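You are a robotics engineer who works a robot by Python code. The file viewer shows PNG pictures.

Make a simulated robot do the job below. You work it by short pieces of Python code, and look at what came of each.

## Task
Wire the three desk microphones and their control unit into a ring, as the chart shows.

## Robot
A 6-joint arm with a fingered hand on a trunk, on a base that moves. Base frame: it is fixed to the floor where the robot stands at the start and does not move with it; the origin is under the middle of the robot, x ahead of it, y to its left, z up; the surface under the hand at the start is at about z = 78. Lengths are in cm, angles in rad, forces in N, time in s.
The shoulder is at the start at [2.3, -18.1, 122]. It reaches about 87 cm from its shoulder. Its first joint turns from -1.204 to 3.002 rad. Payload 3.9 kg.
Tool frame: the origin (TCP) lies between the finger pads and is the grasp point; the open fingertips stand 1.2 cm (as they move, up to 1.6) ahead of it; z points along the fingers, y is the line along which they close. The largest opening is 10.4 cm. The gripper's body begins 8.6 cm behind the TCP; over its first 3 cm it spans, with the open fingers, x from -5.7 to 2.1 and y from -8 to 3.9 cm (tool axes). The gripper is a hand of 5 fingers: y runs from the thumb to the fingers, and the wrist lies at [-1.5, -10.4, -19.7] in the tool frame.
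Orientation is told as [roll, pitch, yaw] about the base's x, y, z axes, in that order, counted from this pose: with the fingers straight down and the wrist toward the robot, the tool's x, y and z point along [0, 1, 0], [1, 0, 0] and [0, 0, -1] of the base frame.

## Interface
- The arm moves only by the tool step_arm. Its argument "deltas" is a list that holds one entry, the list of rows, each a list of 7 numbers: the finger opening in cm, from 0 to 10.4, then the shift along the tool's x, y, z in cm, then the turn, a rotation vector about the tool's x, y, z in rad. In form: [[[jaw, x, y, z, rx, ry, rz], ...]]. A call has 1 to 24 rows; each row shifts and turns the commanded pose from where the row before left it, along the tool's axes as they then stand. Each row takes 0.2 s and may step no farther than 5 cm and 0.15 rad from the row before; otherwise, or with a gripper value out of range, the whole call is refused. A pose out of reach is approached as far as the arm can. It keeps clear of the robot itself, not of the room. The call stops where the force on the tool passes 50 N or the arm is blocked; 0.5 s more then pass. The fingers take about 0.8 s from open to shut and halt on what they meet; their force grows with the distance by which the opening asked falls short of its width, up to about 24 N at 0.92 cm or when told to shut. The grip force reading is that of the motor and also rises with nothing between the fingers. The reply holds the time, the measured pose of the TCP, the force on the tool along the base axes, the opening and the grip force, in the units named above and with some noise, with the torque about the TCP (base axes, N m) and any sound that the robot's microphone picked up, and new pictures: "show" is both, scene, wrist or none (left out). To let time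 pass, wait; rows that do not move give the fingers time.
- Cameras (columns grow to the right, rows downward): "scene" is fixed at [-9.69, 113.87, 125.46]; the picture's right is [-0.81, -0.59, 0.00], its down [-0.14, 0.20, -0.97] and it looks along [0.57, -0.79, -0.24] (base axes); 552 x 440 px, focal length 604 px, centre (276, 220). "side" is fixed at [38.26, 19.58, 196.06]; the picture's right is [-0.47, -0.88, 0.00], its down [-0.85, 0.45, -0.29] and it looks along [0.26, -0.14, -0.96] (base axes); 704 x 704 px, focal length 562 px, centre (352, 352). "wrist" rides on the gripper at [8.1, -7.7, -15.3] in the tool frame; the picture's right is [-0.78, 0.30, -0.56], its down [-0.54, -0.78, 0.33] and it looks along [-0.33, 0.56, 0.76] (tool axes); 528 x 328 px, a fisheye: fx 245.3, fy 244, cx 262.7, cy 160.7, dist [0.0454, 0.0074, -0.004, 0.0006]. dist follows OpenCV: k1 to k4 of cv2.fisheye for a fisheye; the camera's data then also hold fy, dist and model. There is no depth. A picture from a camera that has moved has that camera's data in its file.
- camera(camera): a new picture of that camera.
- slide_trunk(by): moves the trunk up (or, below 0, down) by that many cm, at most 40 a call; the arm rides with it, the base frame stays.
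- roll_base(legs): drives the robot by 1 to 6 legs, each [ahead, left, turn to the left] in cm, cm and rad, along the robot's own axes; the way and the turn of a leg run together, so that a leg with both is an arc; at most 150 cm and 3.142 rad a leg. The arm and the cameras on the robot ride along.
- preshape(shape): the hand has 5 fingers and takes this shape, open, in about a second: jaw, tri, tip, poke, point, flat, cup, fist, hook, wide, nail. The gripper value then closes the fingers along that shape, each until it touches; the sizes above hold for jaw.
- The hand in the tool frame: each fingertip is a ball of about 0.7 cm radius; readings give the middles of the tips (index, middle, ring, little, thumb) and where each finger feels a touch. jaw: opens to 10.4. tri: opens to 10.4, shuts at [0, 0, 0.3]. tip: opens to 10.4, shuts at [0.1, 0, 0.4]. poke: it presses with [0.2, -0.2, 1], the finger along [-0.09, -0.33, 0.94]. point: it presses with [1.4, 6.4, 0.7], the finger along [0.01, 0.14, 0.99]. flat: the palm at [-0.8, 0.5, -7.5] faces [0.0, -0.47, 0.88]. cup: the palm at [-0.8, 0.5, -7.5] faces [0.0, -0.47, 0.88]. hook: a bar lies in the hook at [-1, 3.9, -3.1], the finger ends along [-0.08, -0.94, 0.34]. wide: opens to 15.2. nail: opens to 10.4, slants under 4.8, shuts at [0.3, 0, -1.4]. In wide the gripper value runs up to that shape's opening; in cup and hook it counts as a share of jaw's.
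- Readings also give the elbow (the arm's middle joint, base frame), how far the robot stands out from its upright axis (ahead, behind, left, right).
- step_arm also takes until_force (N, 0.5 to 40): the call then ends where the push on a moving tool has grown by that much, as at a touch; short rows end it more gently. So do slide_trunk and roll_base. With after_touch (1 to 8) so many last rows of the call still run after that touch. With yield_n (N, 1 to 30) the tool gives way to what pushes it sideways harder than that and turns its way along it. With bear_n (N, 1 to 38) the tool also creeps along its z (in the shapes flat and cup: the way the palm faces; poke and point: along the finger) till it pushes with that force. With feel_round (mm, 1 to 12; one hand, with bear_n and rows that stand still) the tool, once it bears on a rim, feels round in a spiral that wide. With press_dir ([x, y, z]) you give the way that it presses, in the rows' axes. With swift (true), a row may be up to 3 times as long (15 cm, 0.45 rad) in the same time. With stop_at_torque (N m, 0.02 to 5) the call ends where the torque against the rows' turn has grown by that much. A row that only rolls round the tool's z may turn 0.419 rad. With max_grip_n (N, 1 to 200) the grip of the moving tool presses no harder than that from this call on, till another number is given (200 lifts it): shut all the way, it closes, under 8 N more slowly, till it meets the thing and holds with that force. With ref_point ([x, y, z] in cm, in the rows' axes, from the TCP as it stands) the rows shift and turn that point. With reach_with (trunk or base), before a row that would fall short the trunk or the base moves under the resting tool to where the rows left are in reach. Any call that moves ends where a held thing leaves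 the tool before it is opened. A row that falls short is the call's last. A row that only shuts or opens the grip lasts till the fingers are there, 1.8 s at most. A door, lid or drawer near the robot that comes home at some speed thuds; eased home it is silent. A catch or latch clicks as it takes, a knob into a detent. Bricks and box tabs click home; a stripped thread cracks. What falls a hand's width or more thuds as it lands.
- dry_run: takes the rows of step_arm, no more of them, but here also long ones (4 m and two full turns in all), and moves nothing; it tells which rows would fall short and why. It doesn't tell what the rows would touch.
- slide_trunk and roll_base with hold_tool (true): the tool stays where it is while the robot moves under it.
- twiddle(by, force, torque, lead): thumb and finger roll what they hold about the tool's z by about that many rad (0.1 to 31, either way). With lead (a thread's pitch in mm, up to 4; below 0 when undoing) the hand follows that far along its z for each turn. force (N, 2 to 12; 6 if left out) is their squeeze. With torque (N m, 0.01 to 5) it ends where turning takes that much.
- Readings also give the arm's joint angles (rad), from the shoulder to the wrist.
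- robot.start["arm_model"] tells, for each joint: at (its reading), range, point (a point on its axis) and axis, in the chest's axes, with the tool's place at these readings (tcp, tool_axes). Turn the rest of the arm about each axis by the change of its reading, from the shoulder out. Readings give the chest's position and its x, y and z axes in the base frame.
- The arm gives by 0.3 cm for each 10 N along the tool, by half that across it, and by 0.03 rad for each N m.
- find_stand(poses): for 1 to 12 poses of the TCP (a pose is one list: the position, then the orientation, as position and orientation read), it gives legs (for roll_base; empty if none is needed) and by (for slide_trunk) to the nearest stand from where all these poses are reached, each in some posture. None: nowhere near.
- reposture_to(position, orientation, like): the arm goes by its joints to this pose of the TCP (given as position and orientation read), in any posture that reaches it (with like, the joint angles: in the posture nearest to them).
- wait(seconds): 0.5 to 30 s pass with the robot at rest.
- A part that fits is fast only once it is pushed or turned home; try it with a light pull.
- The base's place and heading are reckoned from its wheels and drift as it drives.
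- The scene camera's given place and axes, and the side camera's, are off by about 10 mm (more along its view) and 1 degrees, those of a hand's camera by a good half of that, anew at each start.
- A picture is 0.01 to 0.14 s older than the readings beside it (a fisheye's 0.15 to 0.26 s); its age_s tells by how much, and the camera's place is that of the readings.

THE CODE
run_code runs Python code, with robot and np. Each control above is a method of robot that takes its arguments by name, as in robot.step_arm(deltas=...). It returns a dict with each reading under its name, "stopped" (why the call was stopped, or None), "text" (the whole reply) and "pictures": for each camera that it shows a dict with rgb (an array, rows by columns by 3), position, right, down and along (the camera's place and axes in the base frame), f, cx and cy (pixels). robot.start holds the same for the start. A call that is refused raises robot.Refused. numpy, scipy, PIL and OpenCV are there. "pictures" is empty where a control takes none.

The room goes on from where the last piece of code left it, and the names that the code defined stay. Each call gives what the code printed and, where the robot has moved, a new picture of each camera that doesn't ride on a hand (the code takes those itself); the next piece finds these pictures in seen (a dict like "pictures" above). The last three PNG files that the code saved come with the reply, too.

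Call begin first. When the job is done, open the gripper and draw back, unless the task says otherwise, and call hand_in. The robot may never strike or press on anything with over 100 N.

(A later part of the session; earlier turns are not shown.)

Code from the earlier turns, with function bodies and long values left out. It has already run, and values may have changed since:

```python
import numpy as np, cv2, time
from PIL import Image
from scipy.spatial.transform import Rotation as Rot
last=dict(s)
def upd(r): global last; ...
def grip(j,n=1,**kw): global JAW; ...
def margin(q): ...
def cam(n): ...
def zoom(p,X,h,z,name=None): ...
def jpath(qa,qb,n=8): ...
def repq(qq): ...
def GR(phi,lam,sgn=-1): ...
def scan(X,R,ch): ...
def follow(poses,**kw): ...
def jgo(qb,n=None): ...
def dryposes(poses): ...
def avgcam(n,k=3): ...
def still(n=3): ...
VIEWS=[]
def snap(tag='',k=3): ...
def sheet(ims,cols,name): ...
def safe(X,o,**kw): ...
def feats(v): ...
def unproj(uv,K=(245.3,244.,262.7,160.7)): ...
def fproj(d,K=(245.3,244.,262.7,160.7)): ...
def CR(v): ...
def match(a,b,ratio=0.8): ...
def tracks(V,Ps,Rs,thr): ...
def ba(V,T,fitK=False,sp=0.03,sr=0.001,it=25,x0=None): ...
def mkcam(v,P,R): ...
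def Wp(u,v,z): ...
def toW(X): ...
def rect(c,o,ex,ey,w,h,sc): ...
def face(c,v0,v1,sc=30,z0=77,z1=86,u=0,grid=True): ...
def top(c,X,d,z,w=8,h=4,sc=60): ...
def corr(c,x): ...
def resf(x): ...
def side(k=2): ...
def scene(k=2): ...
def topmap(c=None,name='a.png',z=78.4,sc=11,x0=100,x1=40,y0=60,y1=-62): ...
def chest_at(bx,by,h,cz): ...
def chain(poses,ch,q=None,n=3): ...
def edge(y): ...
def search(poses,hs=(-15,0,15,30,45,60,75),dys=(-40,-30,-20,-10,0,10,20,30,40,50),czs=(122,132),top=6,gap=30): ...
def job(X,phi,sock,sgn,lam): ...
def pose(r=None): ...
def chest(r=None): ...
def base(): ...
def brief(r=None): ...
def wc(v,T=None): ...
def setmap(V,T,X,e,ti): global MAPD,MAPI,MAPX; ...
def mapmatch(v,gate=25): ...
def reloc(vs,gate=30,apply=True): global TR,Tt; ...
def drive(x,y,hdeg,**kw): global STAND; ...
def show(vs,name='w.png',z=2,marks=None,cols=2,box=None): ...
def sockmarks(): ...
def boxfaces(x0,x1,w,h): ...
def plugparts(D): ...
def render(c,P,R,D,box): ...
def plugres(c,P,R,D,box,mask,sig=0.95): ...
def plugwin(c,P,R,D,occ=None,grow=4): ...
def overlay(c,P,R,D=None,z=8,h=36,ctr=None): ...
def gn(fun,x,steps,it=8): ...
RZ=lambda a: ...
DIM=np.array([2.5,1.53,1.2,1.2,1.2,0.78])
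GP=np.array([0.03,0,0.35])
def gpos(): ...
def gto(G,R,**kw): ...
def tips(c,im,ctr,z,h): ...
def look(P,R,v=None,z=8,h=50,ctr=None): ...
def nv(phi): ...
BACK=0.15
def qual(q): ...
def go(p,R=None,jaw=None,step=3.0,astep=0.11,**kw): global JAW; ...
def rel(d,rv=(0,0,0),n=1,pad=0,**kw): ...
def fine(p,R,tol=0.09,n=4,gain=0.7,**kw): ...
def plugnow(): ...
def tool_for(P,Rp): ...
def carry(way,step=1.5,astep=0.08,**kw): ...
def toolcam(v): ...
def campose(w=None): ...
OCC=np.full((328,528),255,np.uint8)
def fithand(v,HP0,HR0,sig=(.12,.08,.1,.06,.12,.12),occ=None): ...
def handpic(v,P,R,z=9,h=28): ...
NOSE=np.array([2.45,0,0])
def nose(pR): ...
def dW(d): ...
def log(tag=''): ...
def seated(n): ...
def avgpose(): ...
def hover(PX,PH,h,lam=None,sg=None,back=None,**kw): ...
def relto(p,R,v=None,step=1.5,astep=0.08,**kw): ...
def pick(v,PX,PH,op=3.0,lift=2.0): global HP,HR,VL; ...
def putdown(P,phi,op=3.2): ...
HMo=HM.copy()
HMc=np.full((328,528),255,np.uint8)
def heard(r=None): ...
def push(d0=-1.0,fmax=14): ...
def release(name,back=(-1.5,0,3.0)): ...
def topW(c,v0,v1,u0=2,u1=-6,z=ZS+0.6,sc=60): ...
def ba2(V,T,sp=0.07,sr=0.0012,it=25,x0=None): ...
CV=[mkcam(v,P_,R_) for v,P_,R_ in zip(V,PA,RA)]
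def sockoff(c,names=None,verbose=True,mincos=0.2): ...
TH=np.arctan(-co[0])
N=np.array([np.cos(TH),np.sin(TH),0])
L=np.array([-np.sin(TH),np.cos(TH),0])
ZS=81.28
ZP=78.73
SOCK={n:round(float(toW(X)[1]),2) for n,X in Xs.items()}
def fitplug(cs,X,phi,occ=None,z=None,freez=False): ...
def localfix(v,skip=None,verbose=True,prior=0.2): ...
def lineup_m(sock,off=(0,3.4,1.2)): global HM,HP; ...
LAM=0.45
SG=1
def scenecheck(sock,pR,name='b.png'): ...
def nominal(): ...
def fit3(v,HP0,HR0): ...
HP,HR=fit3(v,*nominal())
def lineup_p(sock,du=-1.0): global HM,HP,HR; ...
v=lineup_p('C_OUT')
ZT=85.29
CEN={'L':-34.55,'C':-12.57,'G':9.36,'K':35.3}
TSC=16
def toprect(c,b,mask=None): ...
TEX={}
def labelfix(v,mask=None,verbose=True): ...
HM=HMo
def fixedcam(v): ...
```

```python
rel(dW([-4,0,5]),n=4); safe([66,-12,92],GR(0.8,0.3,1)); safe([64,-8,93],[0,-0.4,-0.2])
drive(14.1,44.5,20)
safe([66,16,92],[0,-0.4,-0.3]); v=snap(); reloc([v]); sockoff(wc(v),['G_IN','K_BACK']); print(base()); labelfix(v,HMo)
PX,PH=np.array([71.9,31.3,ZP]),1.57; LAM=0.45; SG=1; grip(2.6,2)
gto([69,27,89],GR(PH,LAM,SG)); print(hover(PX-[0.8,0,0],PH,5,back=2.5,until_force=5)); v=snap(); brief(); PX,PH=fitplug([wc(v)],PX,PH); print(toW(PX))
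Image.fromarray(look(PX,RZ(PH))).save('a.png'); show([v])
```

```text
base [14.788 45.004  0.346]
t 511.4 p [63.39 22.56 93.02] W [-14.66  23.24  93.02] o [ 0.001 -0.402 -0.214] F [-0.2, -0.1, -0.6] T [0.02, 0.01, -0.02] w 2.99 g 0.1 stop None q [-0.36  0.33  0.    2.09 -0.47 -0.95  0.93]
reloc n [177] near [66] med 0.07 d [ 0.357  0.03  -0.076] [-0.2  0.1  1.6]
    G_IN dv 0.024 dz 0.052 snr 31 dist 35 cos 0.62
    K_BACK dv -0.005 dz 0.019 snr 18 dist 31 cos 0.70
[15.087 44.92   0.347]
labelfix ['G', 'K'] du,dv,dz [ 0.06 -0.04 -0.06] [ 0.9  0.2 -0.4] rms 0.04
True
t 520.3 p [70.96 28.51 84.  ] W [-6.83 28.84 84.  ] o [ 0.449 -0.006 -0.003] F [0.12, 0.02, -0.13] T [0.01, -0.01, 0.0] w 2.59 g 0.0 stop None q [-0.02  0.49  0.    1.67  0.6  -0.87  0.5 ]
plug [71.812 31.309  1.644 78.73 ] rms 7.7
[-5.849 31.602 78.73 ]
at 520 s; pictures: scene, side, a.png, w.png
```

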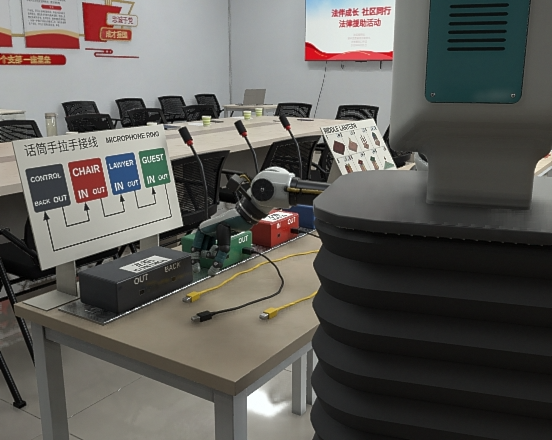

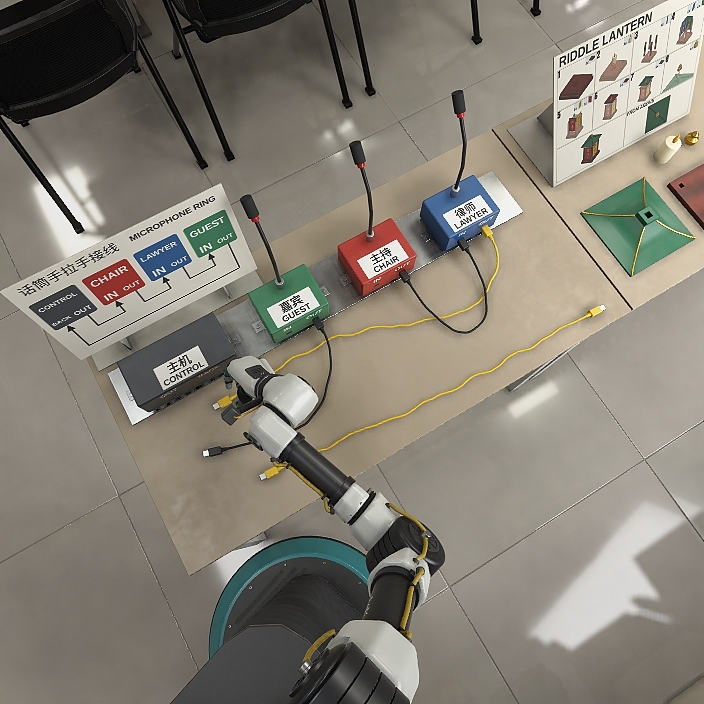

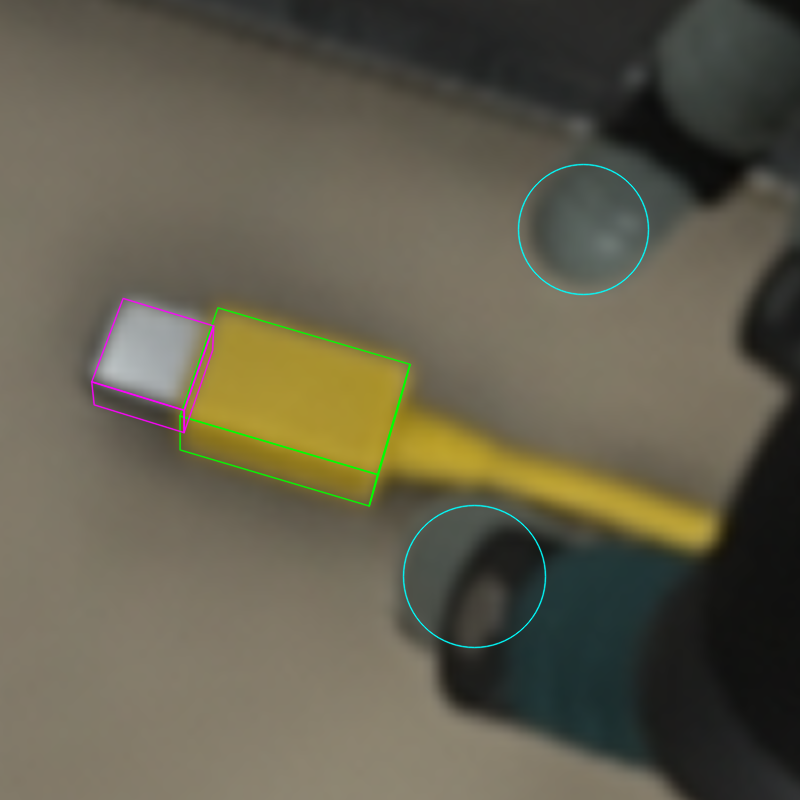

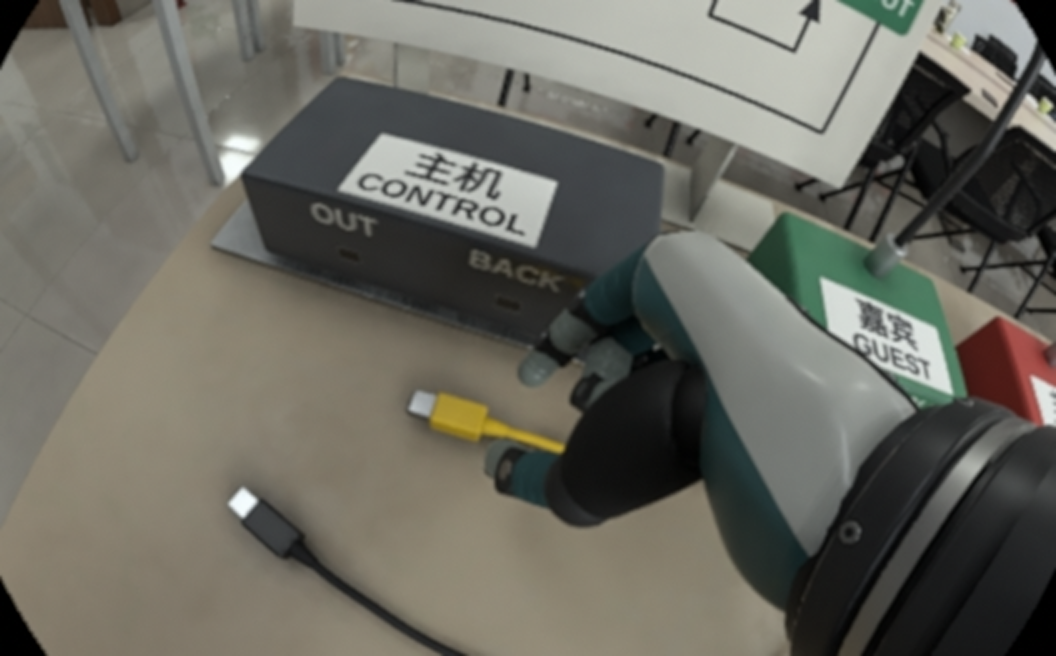

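```python
BACK=0.25
if pick(v,PX,PH,op=2.6,lift=2.5):
    print(last.get('touch')); ims=[]
    for wp in [([69.5,29,81.5],1.5),([68.5,24,82],1.0),([69,18.5,82],0.5),(Wp(-8.5,SOCK['G_IN'],ZS),TH)]:
        if not carry([wp],until_force=6): break
        ims.append(topmap(name=None,sc=7,x0=90,x1=42,y0=50,y1=-45))
    sheet(ims,2,'c.png'); v=snap(); show([v],marks=sockmarks())
```

```text
STOP stopped in row 10: the force on the tool changed by as much as was asked; the commanded pose now lies on the row's line, as far along as the tool got
touch G z [71.82 31.07 78.88] [[-0.47, 2.11, 1.12], None, None, None, [-0.52, -2.3, 1.18]] [-0.4, 0.2, 0.2]
t 530.0 p [71.97 30.84 79.13] W [-5.71 31.13 79.13] o [0.456 0.003 0.072] F [0.27, -0.01, 0.72] T [0.02, -0.04, -0.01] w 1.32 g 17.9 stop None q [ 0.08  0.39  0.    1.46  0.67 -0.82  0.26]
    {'touch': [[0.08, 0.81, 0.31], None, None, None, [0.34, -0.82, 0.25]]}
[0.08, 1.18, 0.3] [0.31, -1.29, 0.2]
HP from table [ 0.27 -0.06  0.61]
t 532.2 p [71.85 30.9  81.72] W [-5.83 31.2  81.72] o [0.457 0.002 0.072] F [0.22, 0.35, -0.14] T [-0.01, -0.01, 0.0] w 1.31 g 17.6 stop None q [ 0.07  0.41  0.    1.55  0.65 -0.87  0.33]
    {'touch': [[0.35, 0.85, 0.28], None, None, None, [-0.02, -0.83, 0.22]]}
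HP nominal [ 0.18 -0.03  0.73] [0.53, 1.05, 0.22] [-0.18, -1.26, 0.18]
[[0.35, 0.85, 0.28], None, None, None, [-0.02, -0.83, 0.22]]
  at [69.5 29.  81.5] 1.5 [0.3, -0.2, -1.3] 1.31 17.7
  at [68.5 24.  82. ] 1.0 [1.0, 0.3, 0.6] 1.3 17.7
  at [69.  18.5 82. ] 0.5 [-0.4, -0.5, -0.1] 1.3 18.3
  at [70.  12.2 81.3] 0.04 [0.1, 0.8, -0.6] 1.3 18.1
at 544 s; pictures: scene, side, a.png, c.png, w.png
```

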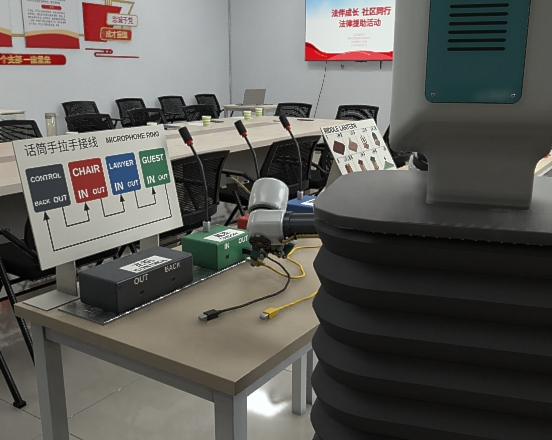

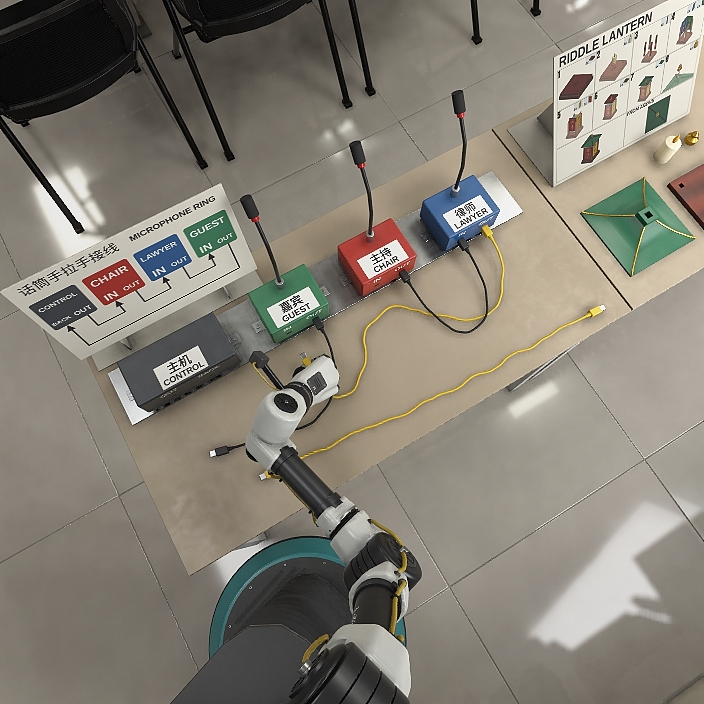

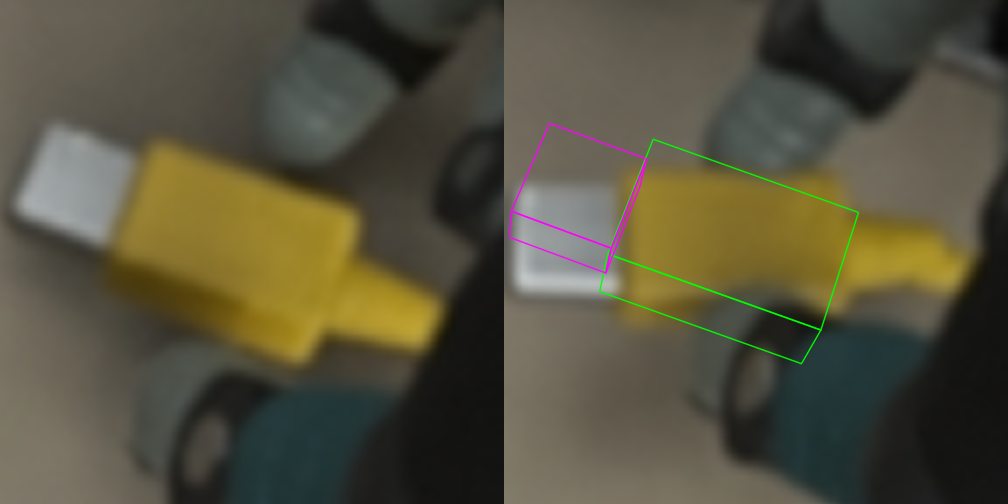

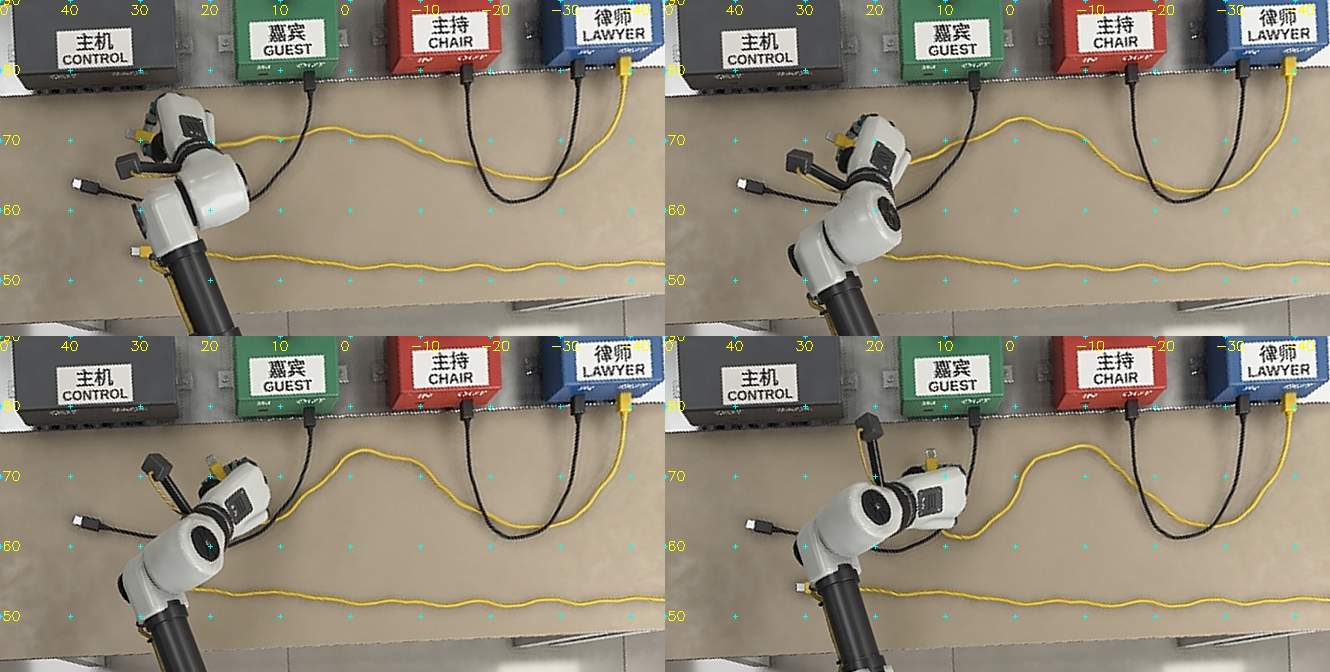

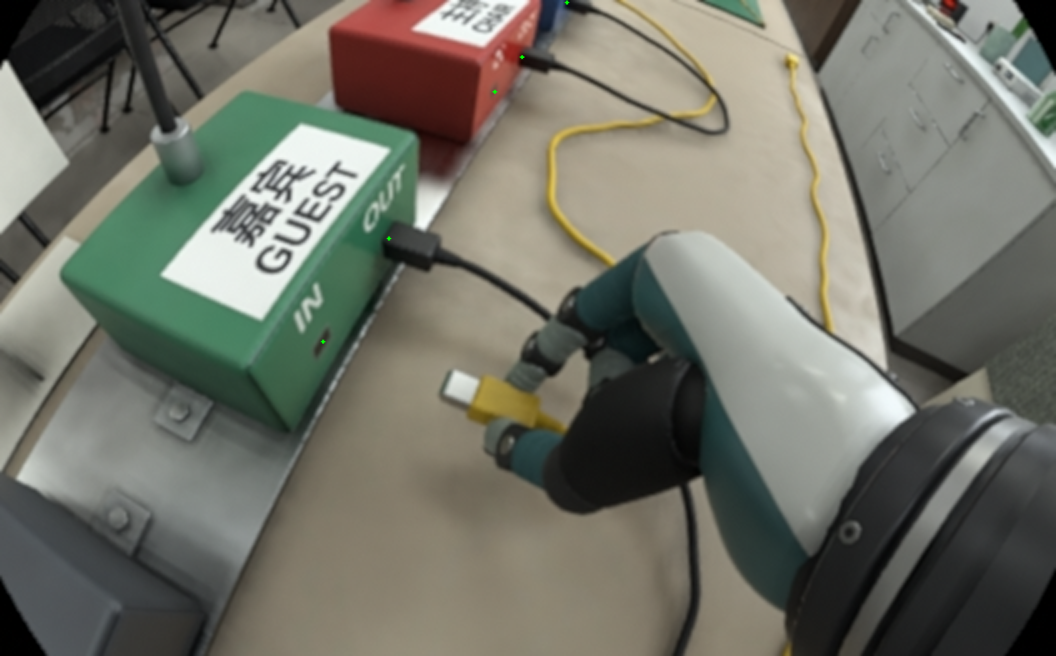

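```python
def lineup_p(sock,du=-1.0):
    global HP,HR,HM
    HM=HMc; v=snap(); HP,HR=fit3(v,*nominal()); pl=localfix(v); pr=labelfix(v); n_=(nose(pr)+nose(pl))/2; Rp=pr[1]@HR; yaw=np.arctan2(Rp[1,0],Rp[0,0])-TH; print(nose(pr),nose(pl),'yaw',round(yaw,3)); yaw*=0.7
    piv=pr[1]@(HP+HR@NOSE); d=dW(np.array([du,SOCK[sock],ZS])-n_)+piv-RZ(-yaw)@piv
    rel(d,rv=[0,0,-yaw],n=4); upd(robot.wait(seconds=1)); v=snap(); brief(); HP,HR=fit3(v,*nominal()); pr=labelfix(v); print('nose by label',nose(pr),'by readings',nose(campose(v)),last['fingertips'][0],last['fingertips'][4])
    scenecheck(sock,pr); Image.fromarray(handpic(v,HP,HR,h=60,z=6)).save('a.png'); HM=HMo; return v
v=lineup_p('G_IN')
```

```text
in-hand [ 0.326 -0.13  -0.061] rms 14.3 nose side -0.28
localfix {'G_IN': [0.07, 0.02, 27.25]} -> du,dv,dz [-0.01 -0.06  0.02] [-0.1  0.  -0.1]
labelfix ['C', 'G'] du,dv,dz [ 0.06 -0.1  -0.08] [ 1.7 -0.3 -1.4] rms 0.08
[-5.638 12.191 81.166] [-5.712 12.209 81.277] yaw -0.061
t 547.0 p [74.14 12.64 81.94] W [-4.36 12.85 81.94] o [ 0.447  0.005 -1.486] F [-0.08, 0.72, -0.16] T [-0.01, -0.03, -0.02] w 1.3 g 17.6 stop None q [ 0.14  0.34  0.    1.29 -0.41 -1.23  2.07]
    {'touch': [[0.4, 0.73, 0.41], None, None, None, [0.42, -0.82, 0.33]]}
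in-hand [ 0.352 -0.162 -0.095] rms 15.8 nose side -0.39
labelfix ['C', 'G'] du,dv,dz [ 0.13 -0.11 -0.01] [ 1.  -0.3  0.3] rms 0.10
nose by label [-0.904 12.457 81.343] by readings [-1.044 12.548 81.356] [0.39, 1.25, 0.37] [0.48, -1.32, 0.22]
at 547 s; pictures: scene, side, b.png, a.png
```

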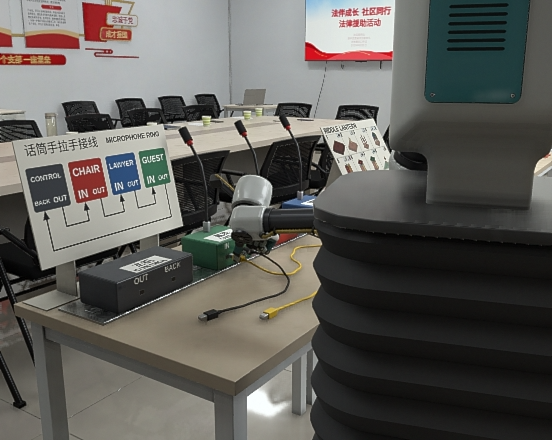

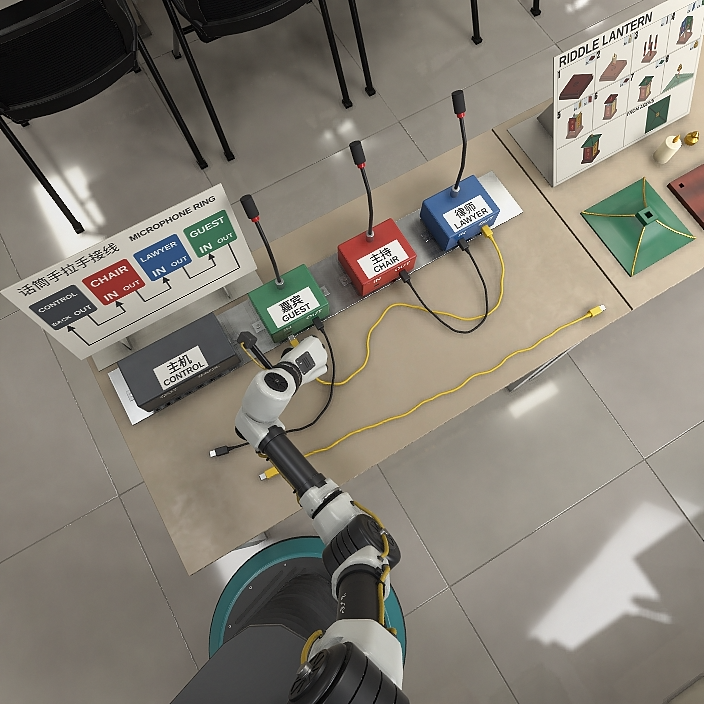

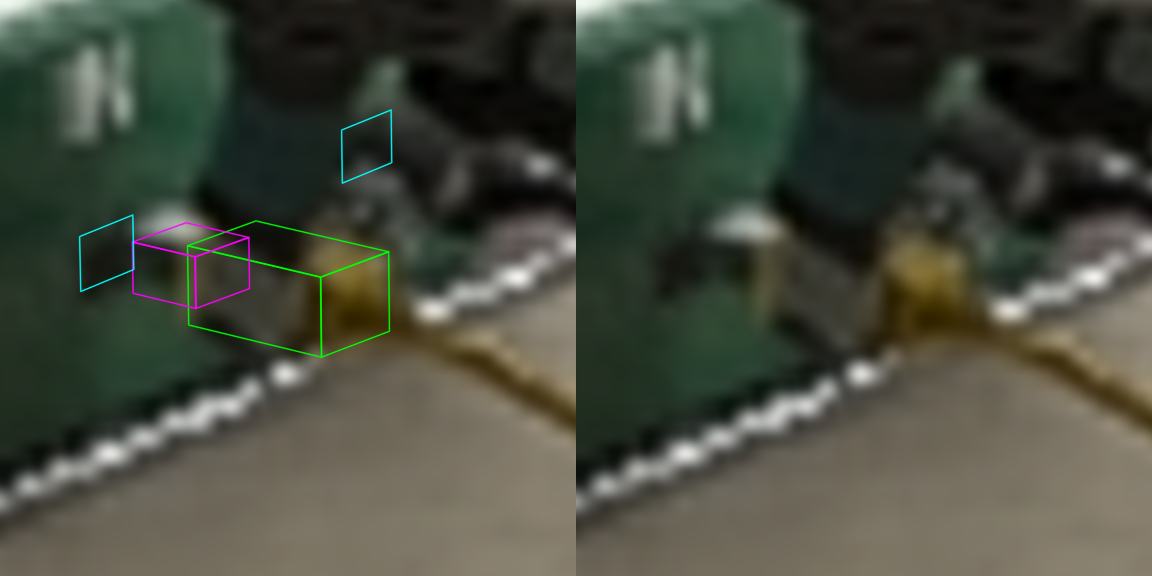

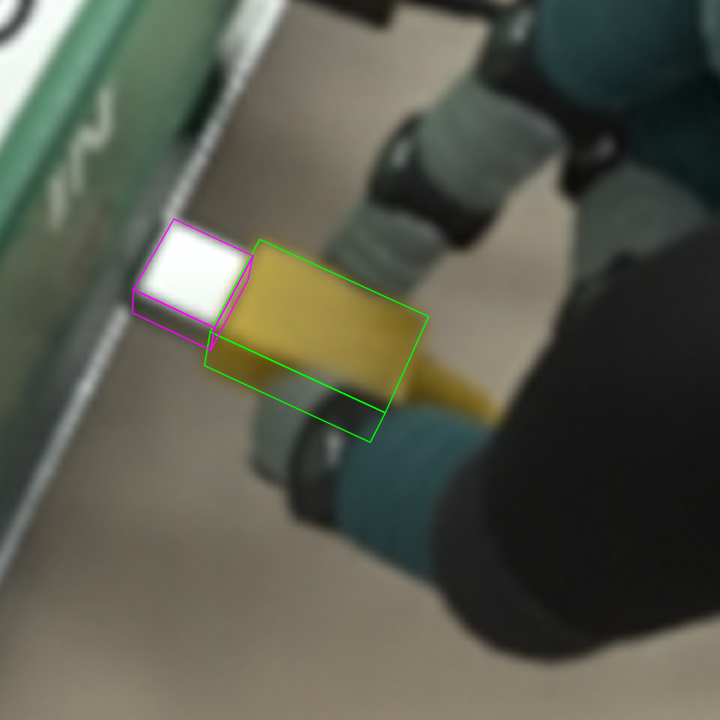

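```python
for i in range(4):
    r=grip(0,5); print(r['fingertips'][0],r['fingertips'][4],r.get('touch')[0],r.get('touch')[4],r['gripper_force'],r['gripper_width'])
def nominal():
    HR=GR(0,LAM,SG).T; t=(np.array(last['fingertips'][0])+last['fingertips'][4])/2
    return GP+[t[0]-0.06,0,0]+HR@[BACK+0.05,0,-0.28]+[0,-0.03,0],HR
v=snap(); HP,HR=fit3(v,*nominal()); pr=labelfix(v); print(nose(pr)); scenecheck('G_IN',pr); Image.fromarray(handpic(v,HP,HR,h=60,z=6)).save('a.png')
```

```text
[0.39, 1.25, 0.37] [0.48, -1.32, 0.22] [0.45, 0.8, 0.39] [0.39, -0.78, 0.27] 17.8 1.3
[0.39, 1.25, 0.37] [0.4, -1.33, 0.2] [0.45, 0.78, 0.41] [0.43, -0.77, 0.34] 18.3 1.3
[0.39, 1.25, 0.37] [0.25, -1.32, 0.23] [0.34, 0.79, 0.44] [0.35, -0.82, 0.28] 18.0 1.31
[0.39, 1.25, 0.37] [0.25, -1.32, 0.23] [0.41, 0.73, 0.36] [0.39, -0.76, 0.35] 18.1 1.31
in-hand [ 0.025 -0.061 -0.033] rms 15.0 nose side -0.14
labelfix ['C', 'G'] du,dv,dz [ 0.13 -0.11 -0.  ] [ 1.1 -0.3  0.3] rms 0.10
[-0.997 12.706 81.46 ]
at 552 s; pictures: scene, side, b.png, a.png
```

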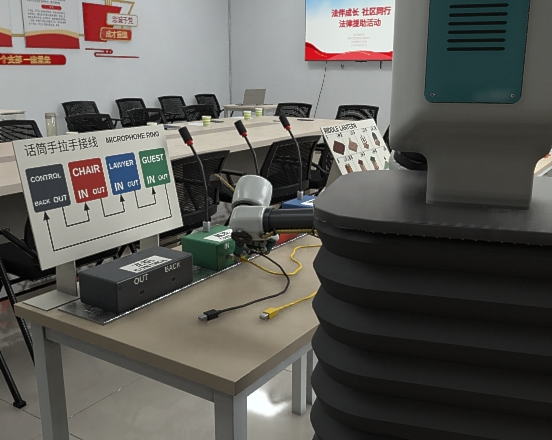

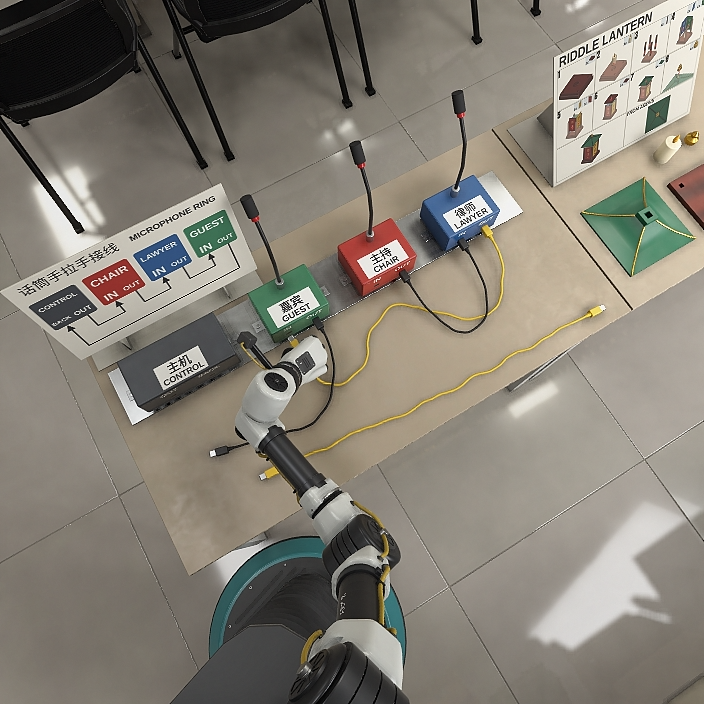

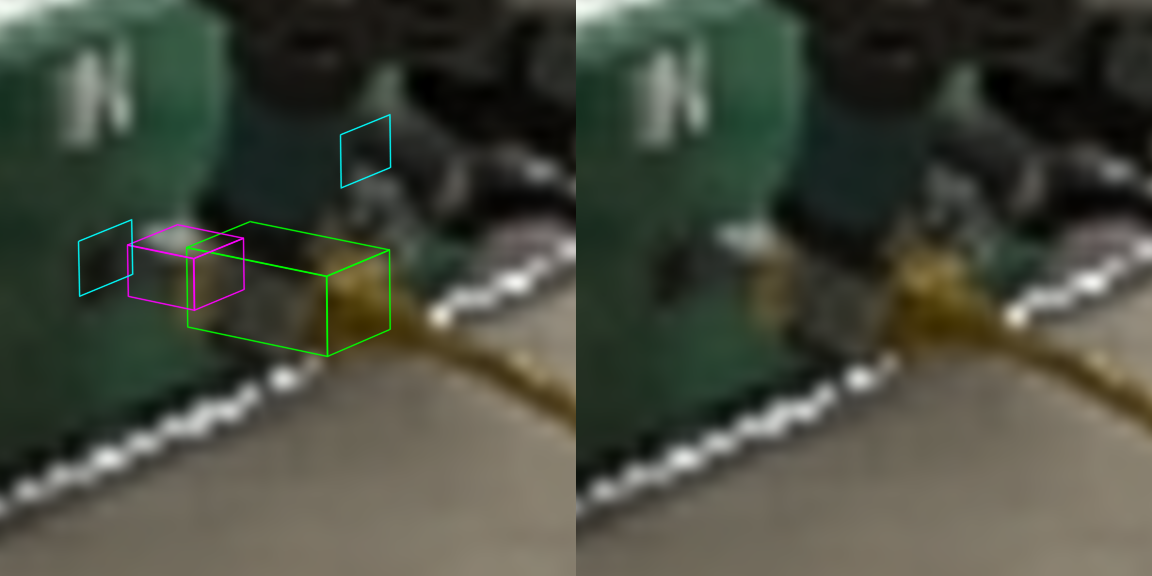

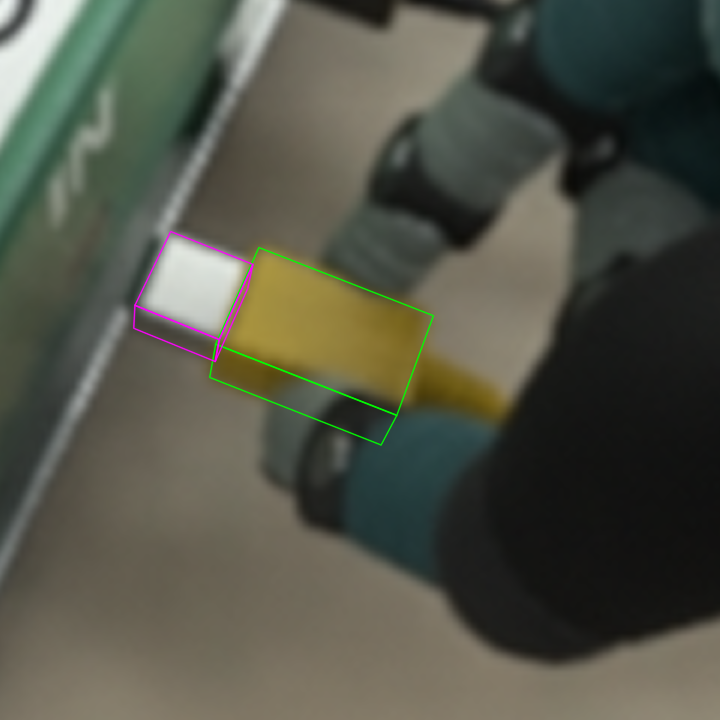

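```python
rel(dW([0.6,-0.18,-0.25]),n=2,pad=2); v=snap(); HP,HR=fit3(v,*nominal()); pr=labelfix(v); n_=nose(pr); print(n_)
if abs(n_[1]-SOCK['G_IN'])>0.1: rel(dW([0,(SOCK['G_IN']-0.02-n_[1]),0]))
if push(n_[0]): release('G_IN',back=(-3.0,0,3.5))
```

```text
in-hand [ 0.011 -0.07  -0.075] rms 15.2 nose side -0.25
labelfix ['C', 'G'] du,dv,dz [ 0.08 -0.05  0.12] [ 0.9 -0.6 -0.1] rms 0.11
[-0.334 12.421 81.259]
near nose [-0.28 12.54 81.24] F [0.3 0.4 0.1] T [0.03, 0.0, 0.0] g 18.3 w 1.3 tips [0.47, 1.03, 0.35] [0.4, -1.4, 0.21]  touch [0, 4]
0 nose [-0.15 12.67 81.23] F [-0.9  0.2  0. ] T [0.01, 0.06, 0.02] g 17.5 w 1.31 tips [0.32, 1.08, 0.43] [0.4, -1.4, 0.21]  touch [0, 4]
1 nose [ 0.09 12.59 81.21] F [-1.9 -0.1 -0.4] T [-0.04, 0.02, 0.01] g 18.2 w 1.31 tips [0.07, 1.18, 0.38] [0.4, -1.4, 0.21]  touch [0, 4]
2 nose [ 0.08 12.55 81.4 ] F [-2.3 -0.4 -0.1] T [-0.01, 0.02, 0.0] g 18.3 w 1.31 tips [0.07, 1.18, 0.38] [0.18, -1.31, 0.2]  touch [0, 4]
3 nose [ 0.28 12.63 81.42] F [-4.3 -1.   0.3] T [-0.02, -0.01, -0.09] g 17.7 w 1.31 tips [0.07, 1.18, 0.38] [0.04, -1.3, 0.22]  touch [0, 4]
4 nose [ 0.38 12.44 81.37] F [-1.9 -1.9 -0.3] T [-0.03, 0.02, -0.02] g 17.8 w 1.31 tips [0.07, 1.18, 0.38] [-0.01, -1.28, 0.19]  touch [0, 4]
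5 nose [ 0.48 12.46 81.29] F [-3.3 -2.1 -0.6] T [-0.03, 0.04, -0.06] g 18.3 w 1.3 tips [0.07, 1.18, 0.38] [-0.08, -1.32, 0.21]  touch [0, 4]
6 nose [ 0.49 12.47 81.32] F [-3.4 -1.5 -0.1] T [-0.03, 0.01, -0.04] g 17.6 w 1.31 tips [0.07, 1.18, 0.38] [-0.08, -1.32, 0.21]  touch [0, 4]
7 nose [ 0.82 12.63 81.25] F [-4.7 -1.7  0.2] T [0.02, 0.0, -0.02] g 18.0 w 1.32 tips [0.07, 1.18, 0.38] [-0.08, -1.32, 0.21]  touch [0, 4]
8 nose [ 0.85 12.62 81.27] F [-4.6 -2.  -0. ] T [-0.04, 0.03, -0.07] g 17.6 w 1.31 tips [0.07, 1.18, 0.38] [0.02, -1.32, 0.12]  touch [0, 4]
9 nose [ 1.06 12.52 81.35] F [-6.3 -1.7  0.3] T [-0.03, 0.02, -0.01] g 18.1 w 1.3 tips [0.07, 1.18, 0.38] [0.02, -1.32, 0.12]  touch [0, 4]
10 nose [ 1.12 12.44 81.24] F [-7.5 -1.5  0.2] T [0.01, 0.06, -0.04] g 17.9 w 1.31 tips [0.07, 1.18, 0.38] [-0.05, -1.2, 0.21]  touch [0, 4]
11 nose [ 1.2  12.33 81.26] F [-9.7 -1.5  0.4] T [-0.01, 0.03, -0.01] g 17.5 w 1.31 tips [0.07, 1.18, 0.38] [-0.05, -1.2, 0.21]  touch [0, 4]
12 nose [ 1.15 12.48 81.2 ] F [-11.8  -1.5   0.7] T [0.0, 0.02, -0.07] g 18.0 w 1.31 tips [0.07, 1.18, 0.38] [-0.05, -1.2, 0.21]  touch [0, 4]
13 nose [ 1.16 12.49 81.19] F [-12.6  -1.6   1.4] T [-0.02, 0.07, -0.04] g 17.4 w 1.31 tips [0.07, 1.18, 0.38] [-0.05, -1.2, 0.21]  touch [0, 4]
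14 nose [ 1.31 12.41 81.28] F [-14.7  -1.    1.1] T [-0.01, 0.02, 0.0] g 17.4 w 1.33 tips [0.07, 1.18, 0.38] [-0.05, -1.2, 0.21]  touch [0, 4]
limit 1.3940430582660335
at 569 s; pictures: scene, side
```

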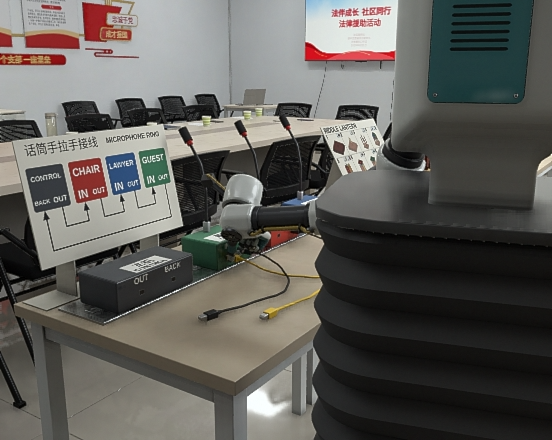

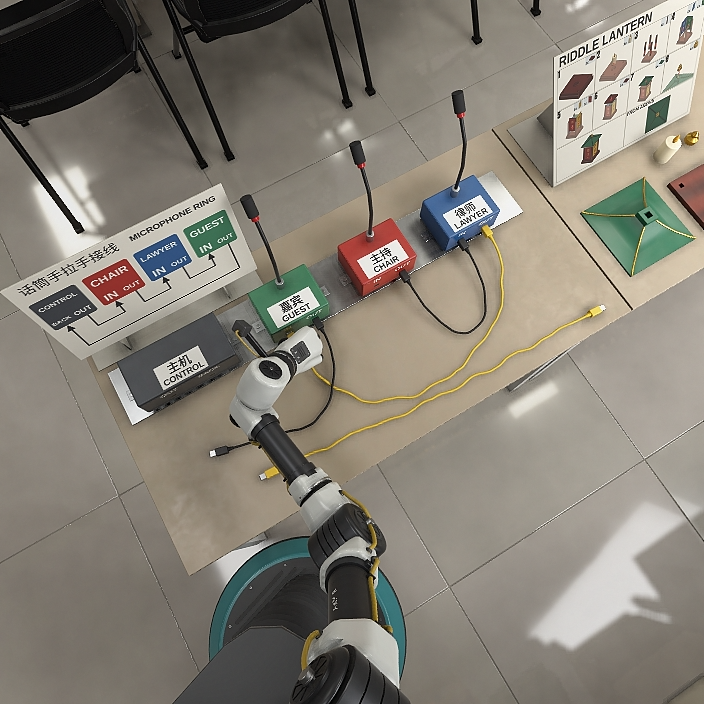

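```python
v=snap(); HPx,HRx=fit3(v,*nominal()); pr=labelfix(v); print(toW(pr[0]+pr[1]@(HPx+HRx@NOSE)),heard()); Image.fromarray(handpic(v,HPx,HRx,h=60,z=6)).save('b.png')
rel(dW([0,-0.1,0]),pad=3); log('side'); snapped=bool(heard())
for i in range(5):
    if snapped: break
    rel(0.15*N,pad=3); F=log(i); snapped=bool(heard())
    if F[0]<-20: break
if snapped: rel(0.12*N,pad=3); log('home'); release('G_IN',back=(-3.0,0,3.5))
```

```text
in-hand [-0.237 -0.195  0.125] rms 18.8 nose side 0.11
labelfix ['C', 'G'] du,dv,dz [ 0.03 -0.11  0.02] [ 2.  -0.5  0.9] rms 0.14
[ 0.829 12.691 81.17 ] []
side nose [ 1.71 12.55 81.37] F [-9.8  2.4  0.7] T [-0.01, 0.02, 0.0] g 17.7 w 1.33 tips [0.12, 1.21, 0.36] [-0.02, -1.28, 0.18] ['heard: snap'] touch [0, 4]
home nose [ 1.73 12.52 81.36] F [-11.5   4.1   1.3] T [0.0, 0.04, 0.01] g 18.1 w 1.33 tips [0.12, 1.21, 0.36] [-0.02, -1.28, 0.18]  touch [0, 4]
ease nose [ 1.69 12.53 81.38] F [-8.4  2.7 -0.7] T [0.0, 0.03, 0.03] g 17.7 w 1.33 tips [0.12, 1.21, 0.36] [-0.02, -1.28, 0.18]  touch [0, 4]
ease nose [ 1.49 12.45 81.28] F [-3.9  2.7 -0.5] T [0.01, 0.02, 0.04] g 17.8 w 1.33 tips [0.12, 1.21, 0.36] [0.15, -1.27, 0.19]  touch [0, 4]
ease nose [ 1.44 12.47 81.3 ] F [-1.2  2.  -2.1] T [0.02, 0.03, 0.04] g 17.9 w 1.33 tips [0.12, 1.21, 0.36] [0.18, -1.32, 0.23]  touch [0, 4]
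ease nose [ 1.54 12.61 81.23] F [ 0.8  2.4 -1.8] T [0.0, -0.03, 0.06] g 17.6 w 1.33 tips [0.12, 1.21, 0.36] [0.18, -1.32, 0.23]  touch [0, 4]
ease nose [ 1.53 12.62 81.24] F [ 1.8  2.8 -1.8] T [-0.04, -0.02, 0.04] g 18.2 w 1.33 tips [0.12, 1.21, 0.36] [0.18, -1.32, 0.23]  touch [0, 4]
rest nose [ 1.55 12.61 81.24] F [ 2.5  2.6 -1.9] T [-0.03, 0.01, 0.08] g 17.9 w 1.33 tips [0.12, 1.21, 0.36] [0.18, -1.32, 0.23]  touch [0, 4]
open nose [ 1.48 12.37 81.42] F [ 0.4  0.6 -0.5] T [-0.03, -0.01, -0.01] g 0.0 w 3.47 tips [-0.01, 2.33, 0.45] [0.06, -2.39, 0.32]  touch []
t 580.2 p [73.48 12.24 85.06] W [-5.04 12.48 85.06] o [ 0.444 -0.    -1.487] F [0.22, -0.12, -0.33] T [-0.03, 0.02, 0.02] w 3.45 g 0.1 stop None q [ 0.11  0.38  0.    1.43 -0.37 -1.34  2.03]
labelfix ['C', 'G'] du,dv,dz [ 0.02 -0.1   0.03] [ 1.2 -0.2  0.4] rms 0.08
at 580 s; pictures: scene, side, b.png, a.png
```

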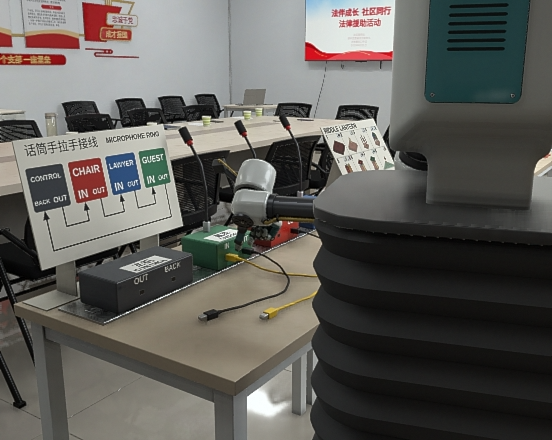

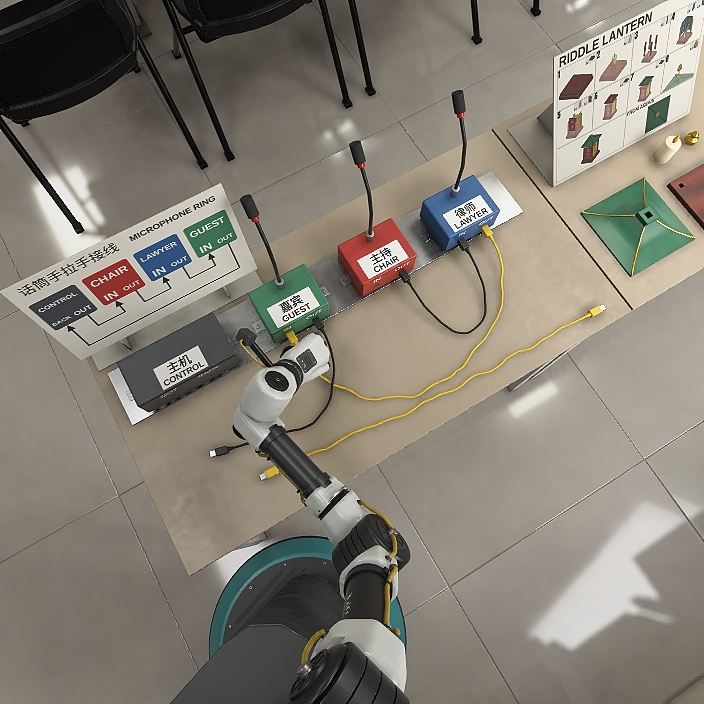

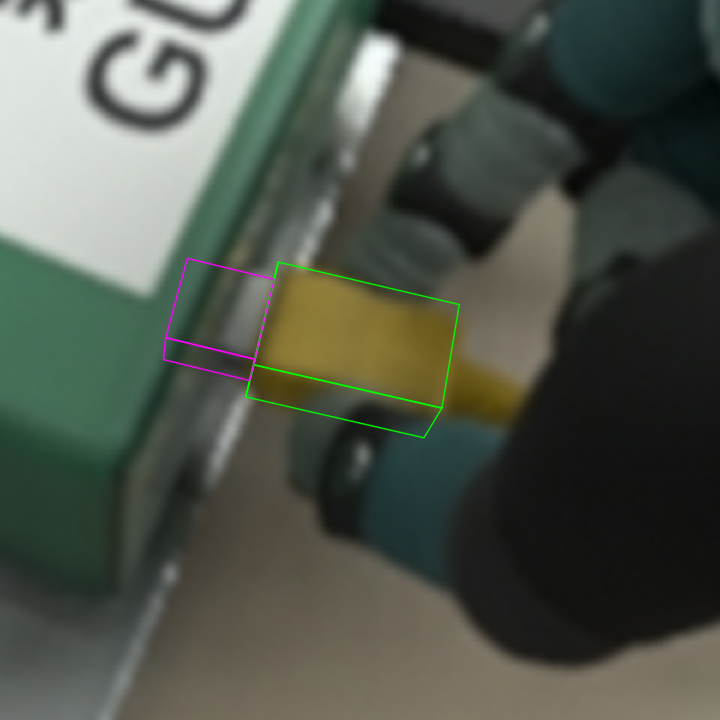

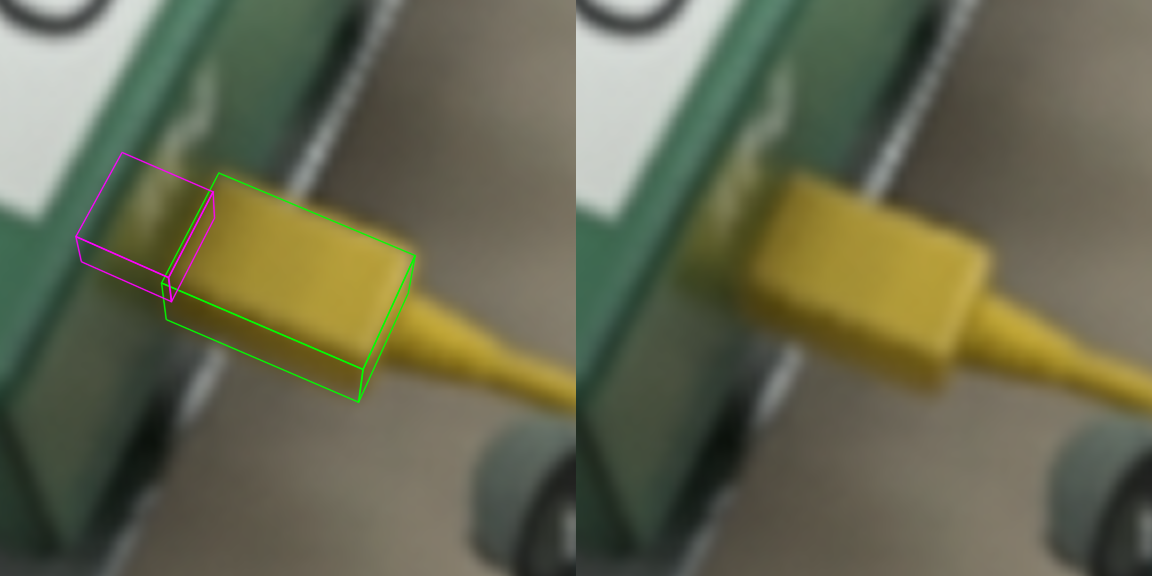

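```python
rel(dW([-4,0,5]),n=4); safe([66,14,92],GR(0.8,0.3,1)); safe([63,18,93],[0,-0.4,-0.2]); topmap(name='c.png')
_=search(job([63.3,37,79],1.33,'K_BACK',1,0.45),hs=(10,20,30),dys=(15,20,25,30,35),czs=(132,),top=4)
_=search(job([54,28.7,79],1.55,'K_OUT',1,0.45),hs=(10,20,30,40),dys=(5,10,15,20,25,30,35),czs=(132,),top=4)
```

```text
(0.52, 20, 13.3, 58.8, 132) [-0.3   0.5   0.    1.69  0.34 -0.62  0.88] [ 0.31  0.24  0.    1.06 -0.54 -1.2   2.13]
(0.46, 30, 13.6, 53.8, 132) [-0.47  0.53  0.    1.75  0.06 -0.56  1.3 ] [ 0.17  0.33  0.    1.22 -0.45 -1.35  2.25]
(0.42, 20, 13.1, 63.8, 132) [-0.35  0.64  0.    1.64  0.48 -0.52  0.88] [ 0.29  0.34  0.    1.04 -0.44 -1.15  2.11]
(0.41, 30, 13.8, 48.8, 132) [-0.38  0.37  0.    1.77  0.   -0.67  1.19] [ 0.23  0.22  0.    1.19 -0.56 -1.38  2.25]
(0.13, 10, 13.1, 64.1, 132) [-0.43  0.86  0.    1.64  1.26 -0.48  0.11] [ 0.49  0.01  0.    0.84 -0.77 -1.12  2.13]
(0.06, 10, 12.9, 69.1, 132) [-0.4   0.96  0.    1.49  1.61 -0.49 -0.18] [ 0.48  0.1   0.    0.84 -0.69 -1.08  2.08]
(0.06, 30, 13.8, 49.1, 132) [-0.83  0.69  0.    1.82 -0.09 -0.24  1.48] [ 0.34  0.05  0.    1.07 -0.72 -1.41  2.31]
at 586 s; pictures: scene, side, c.png
```

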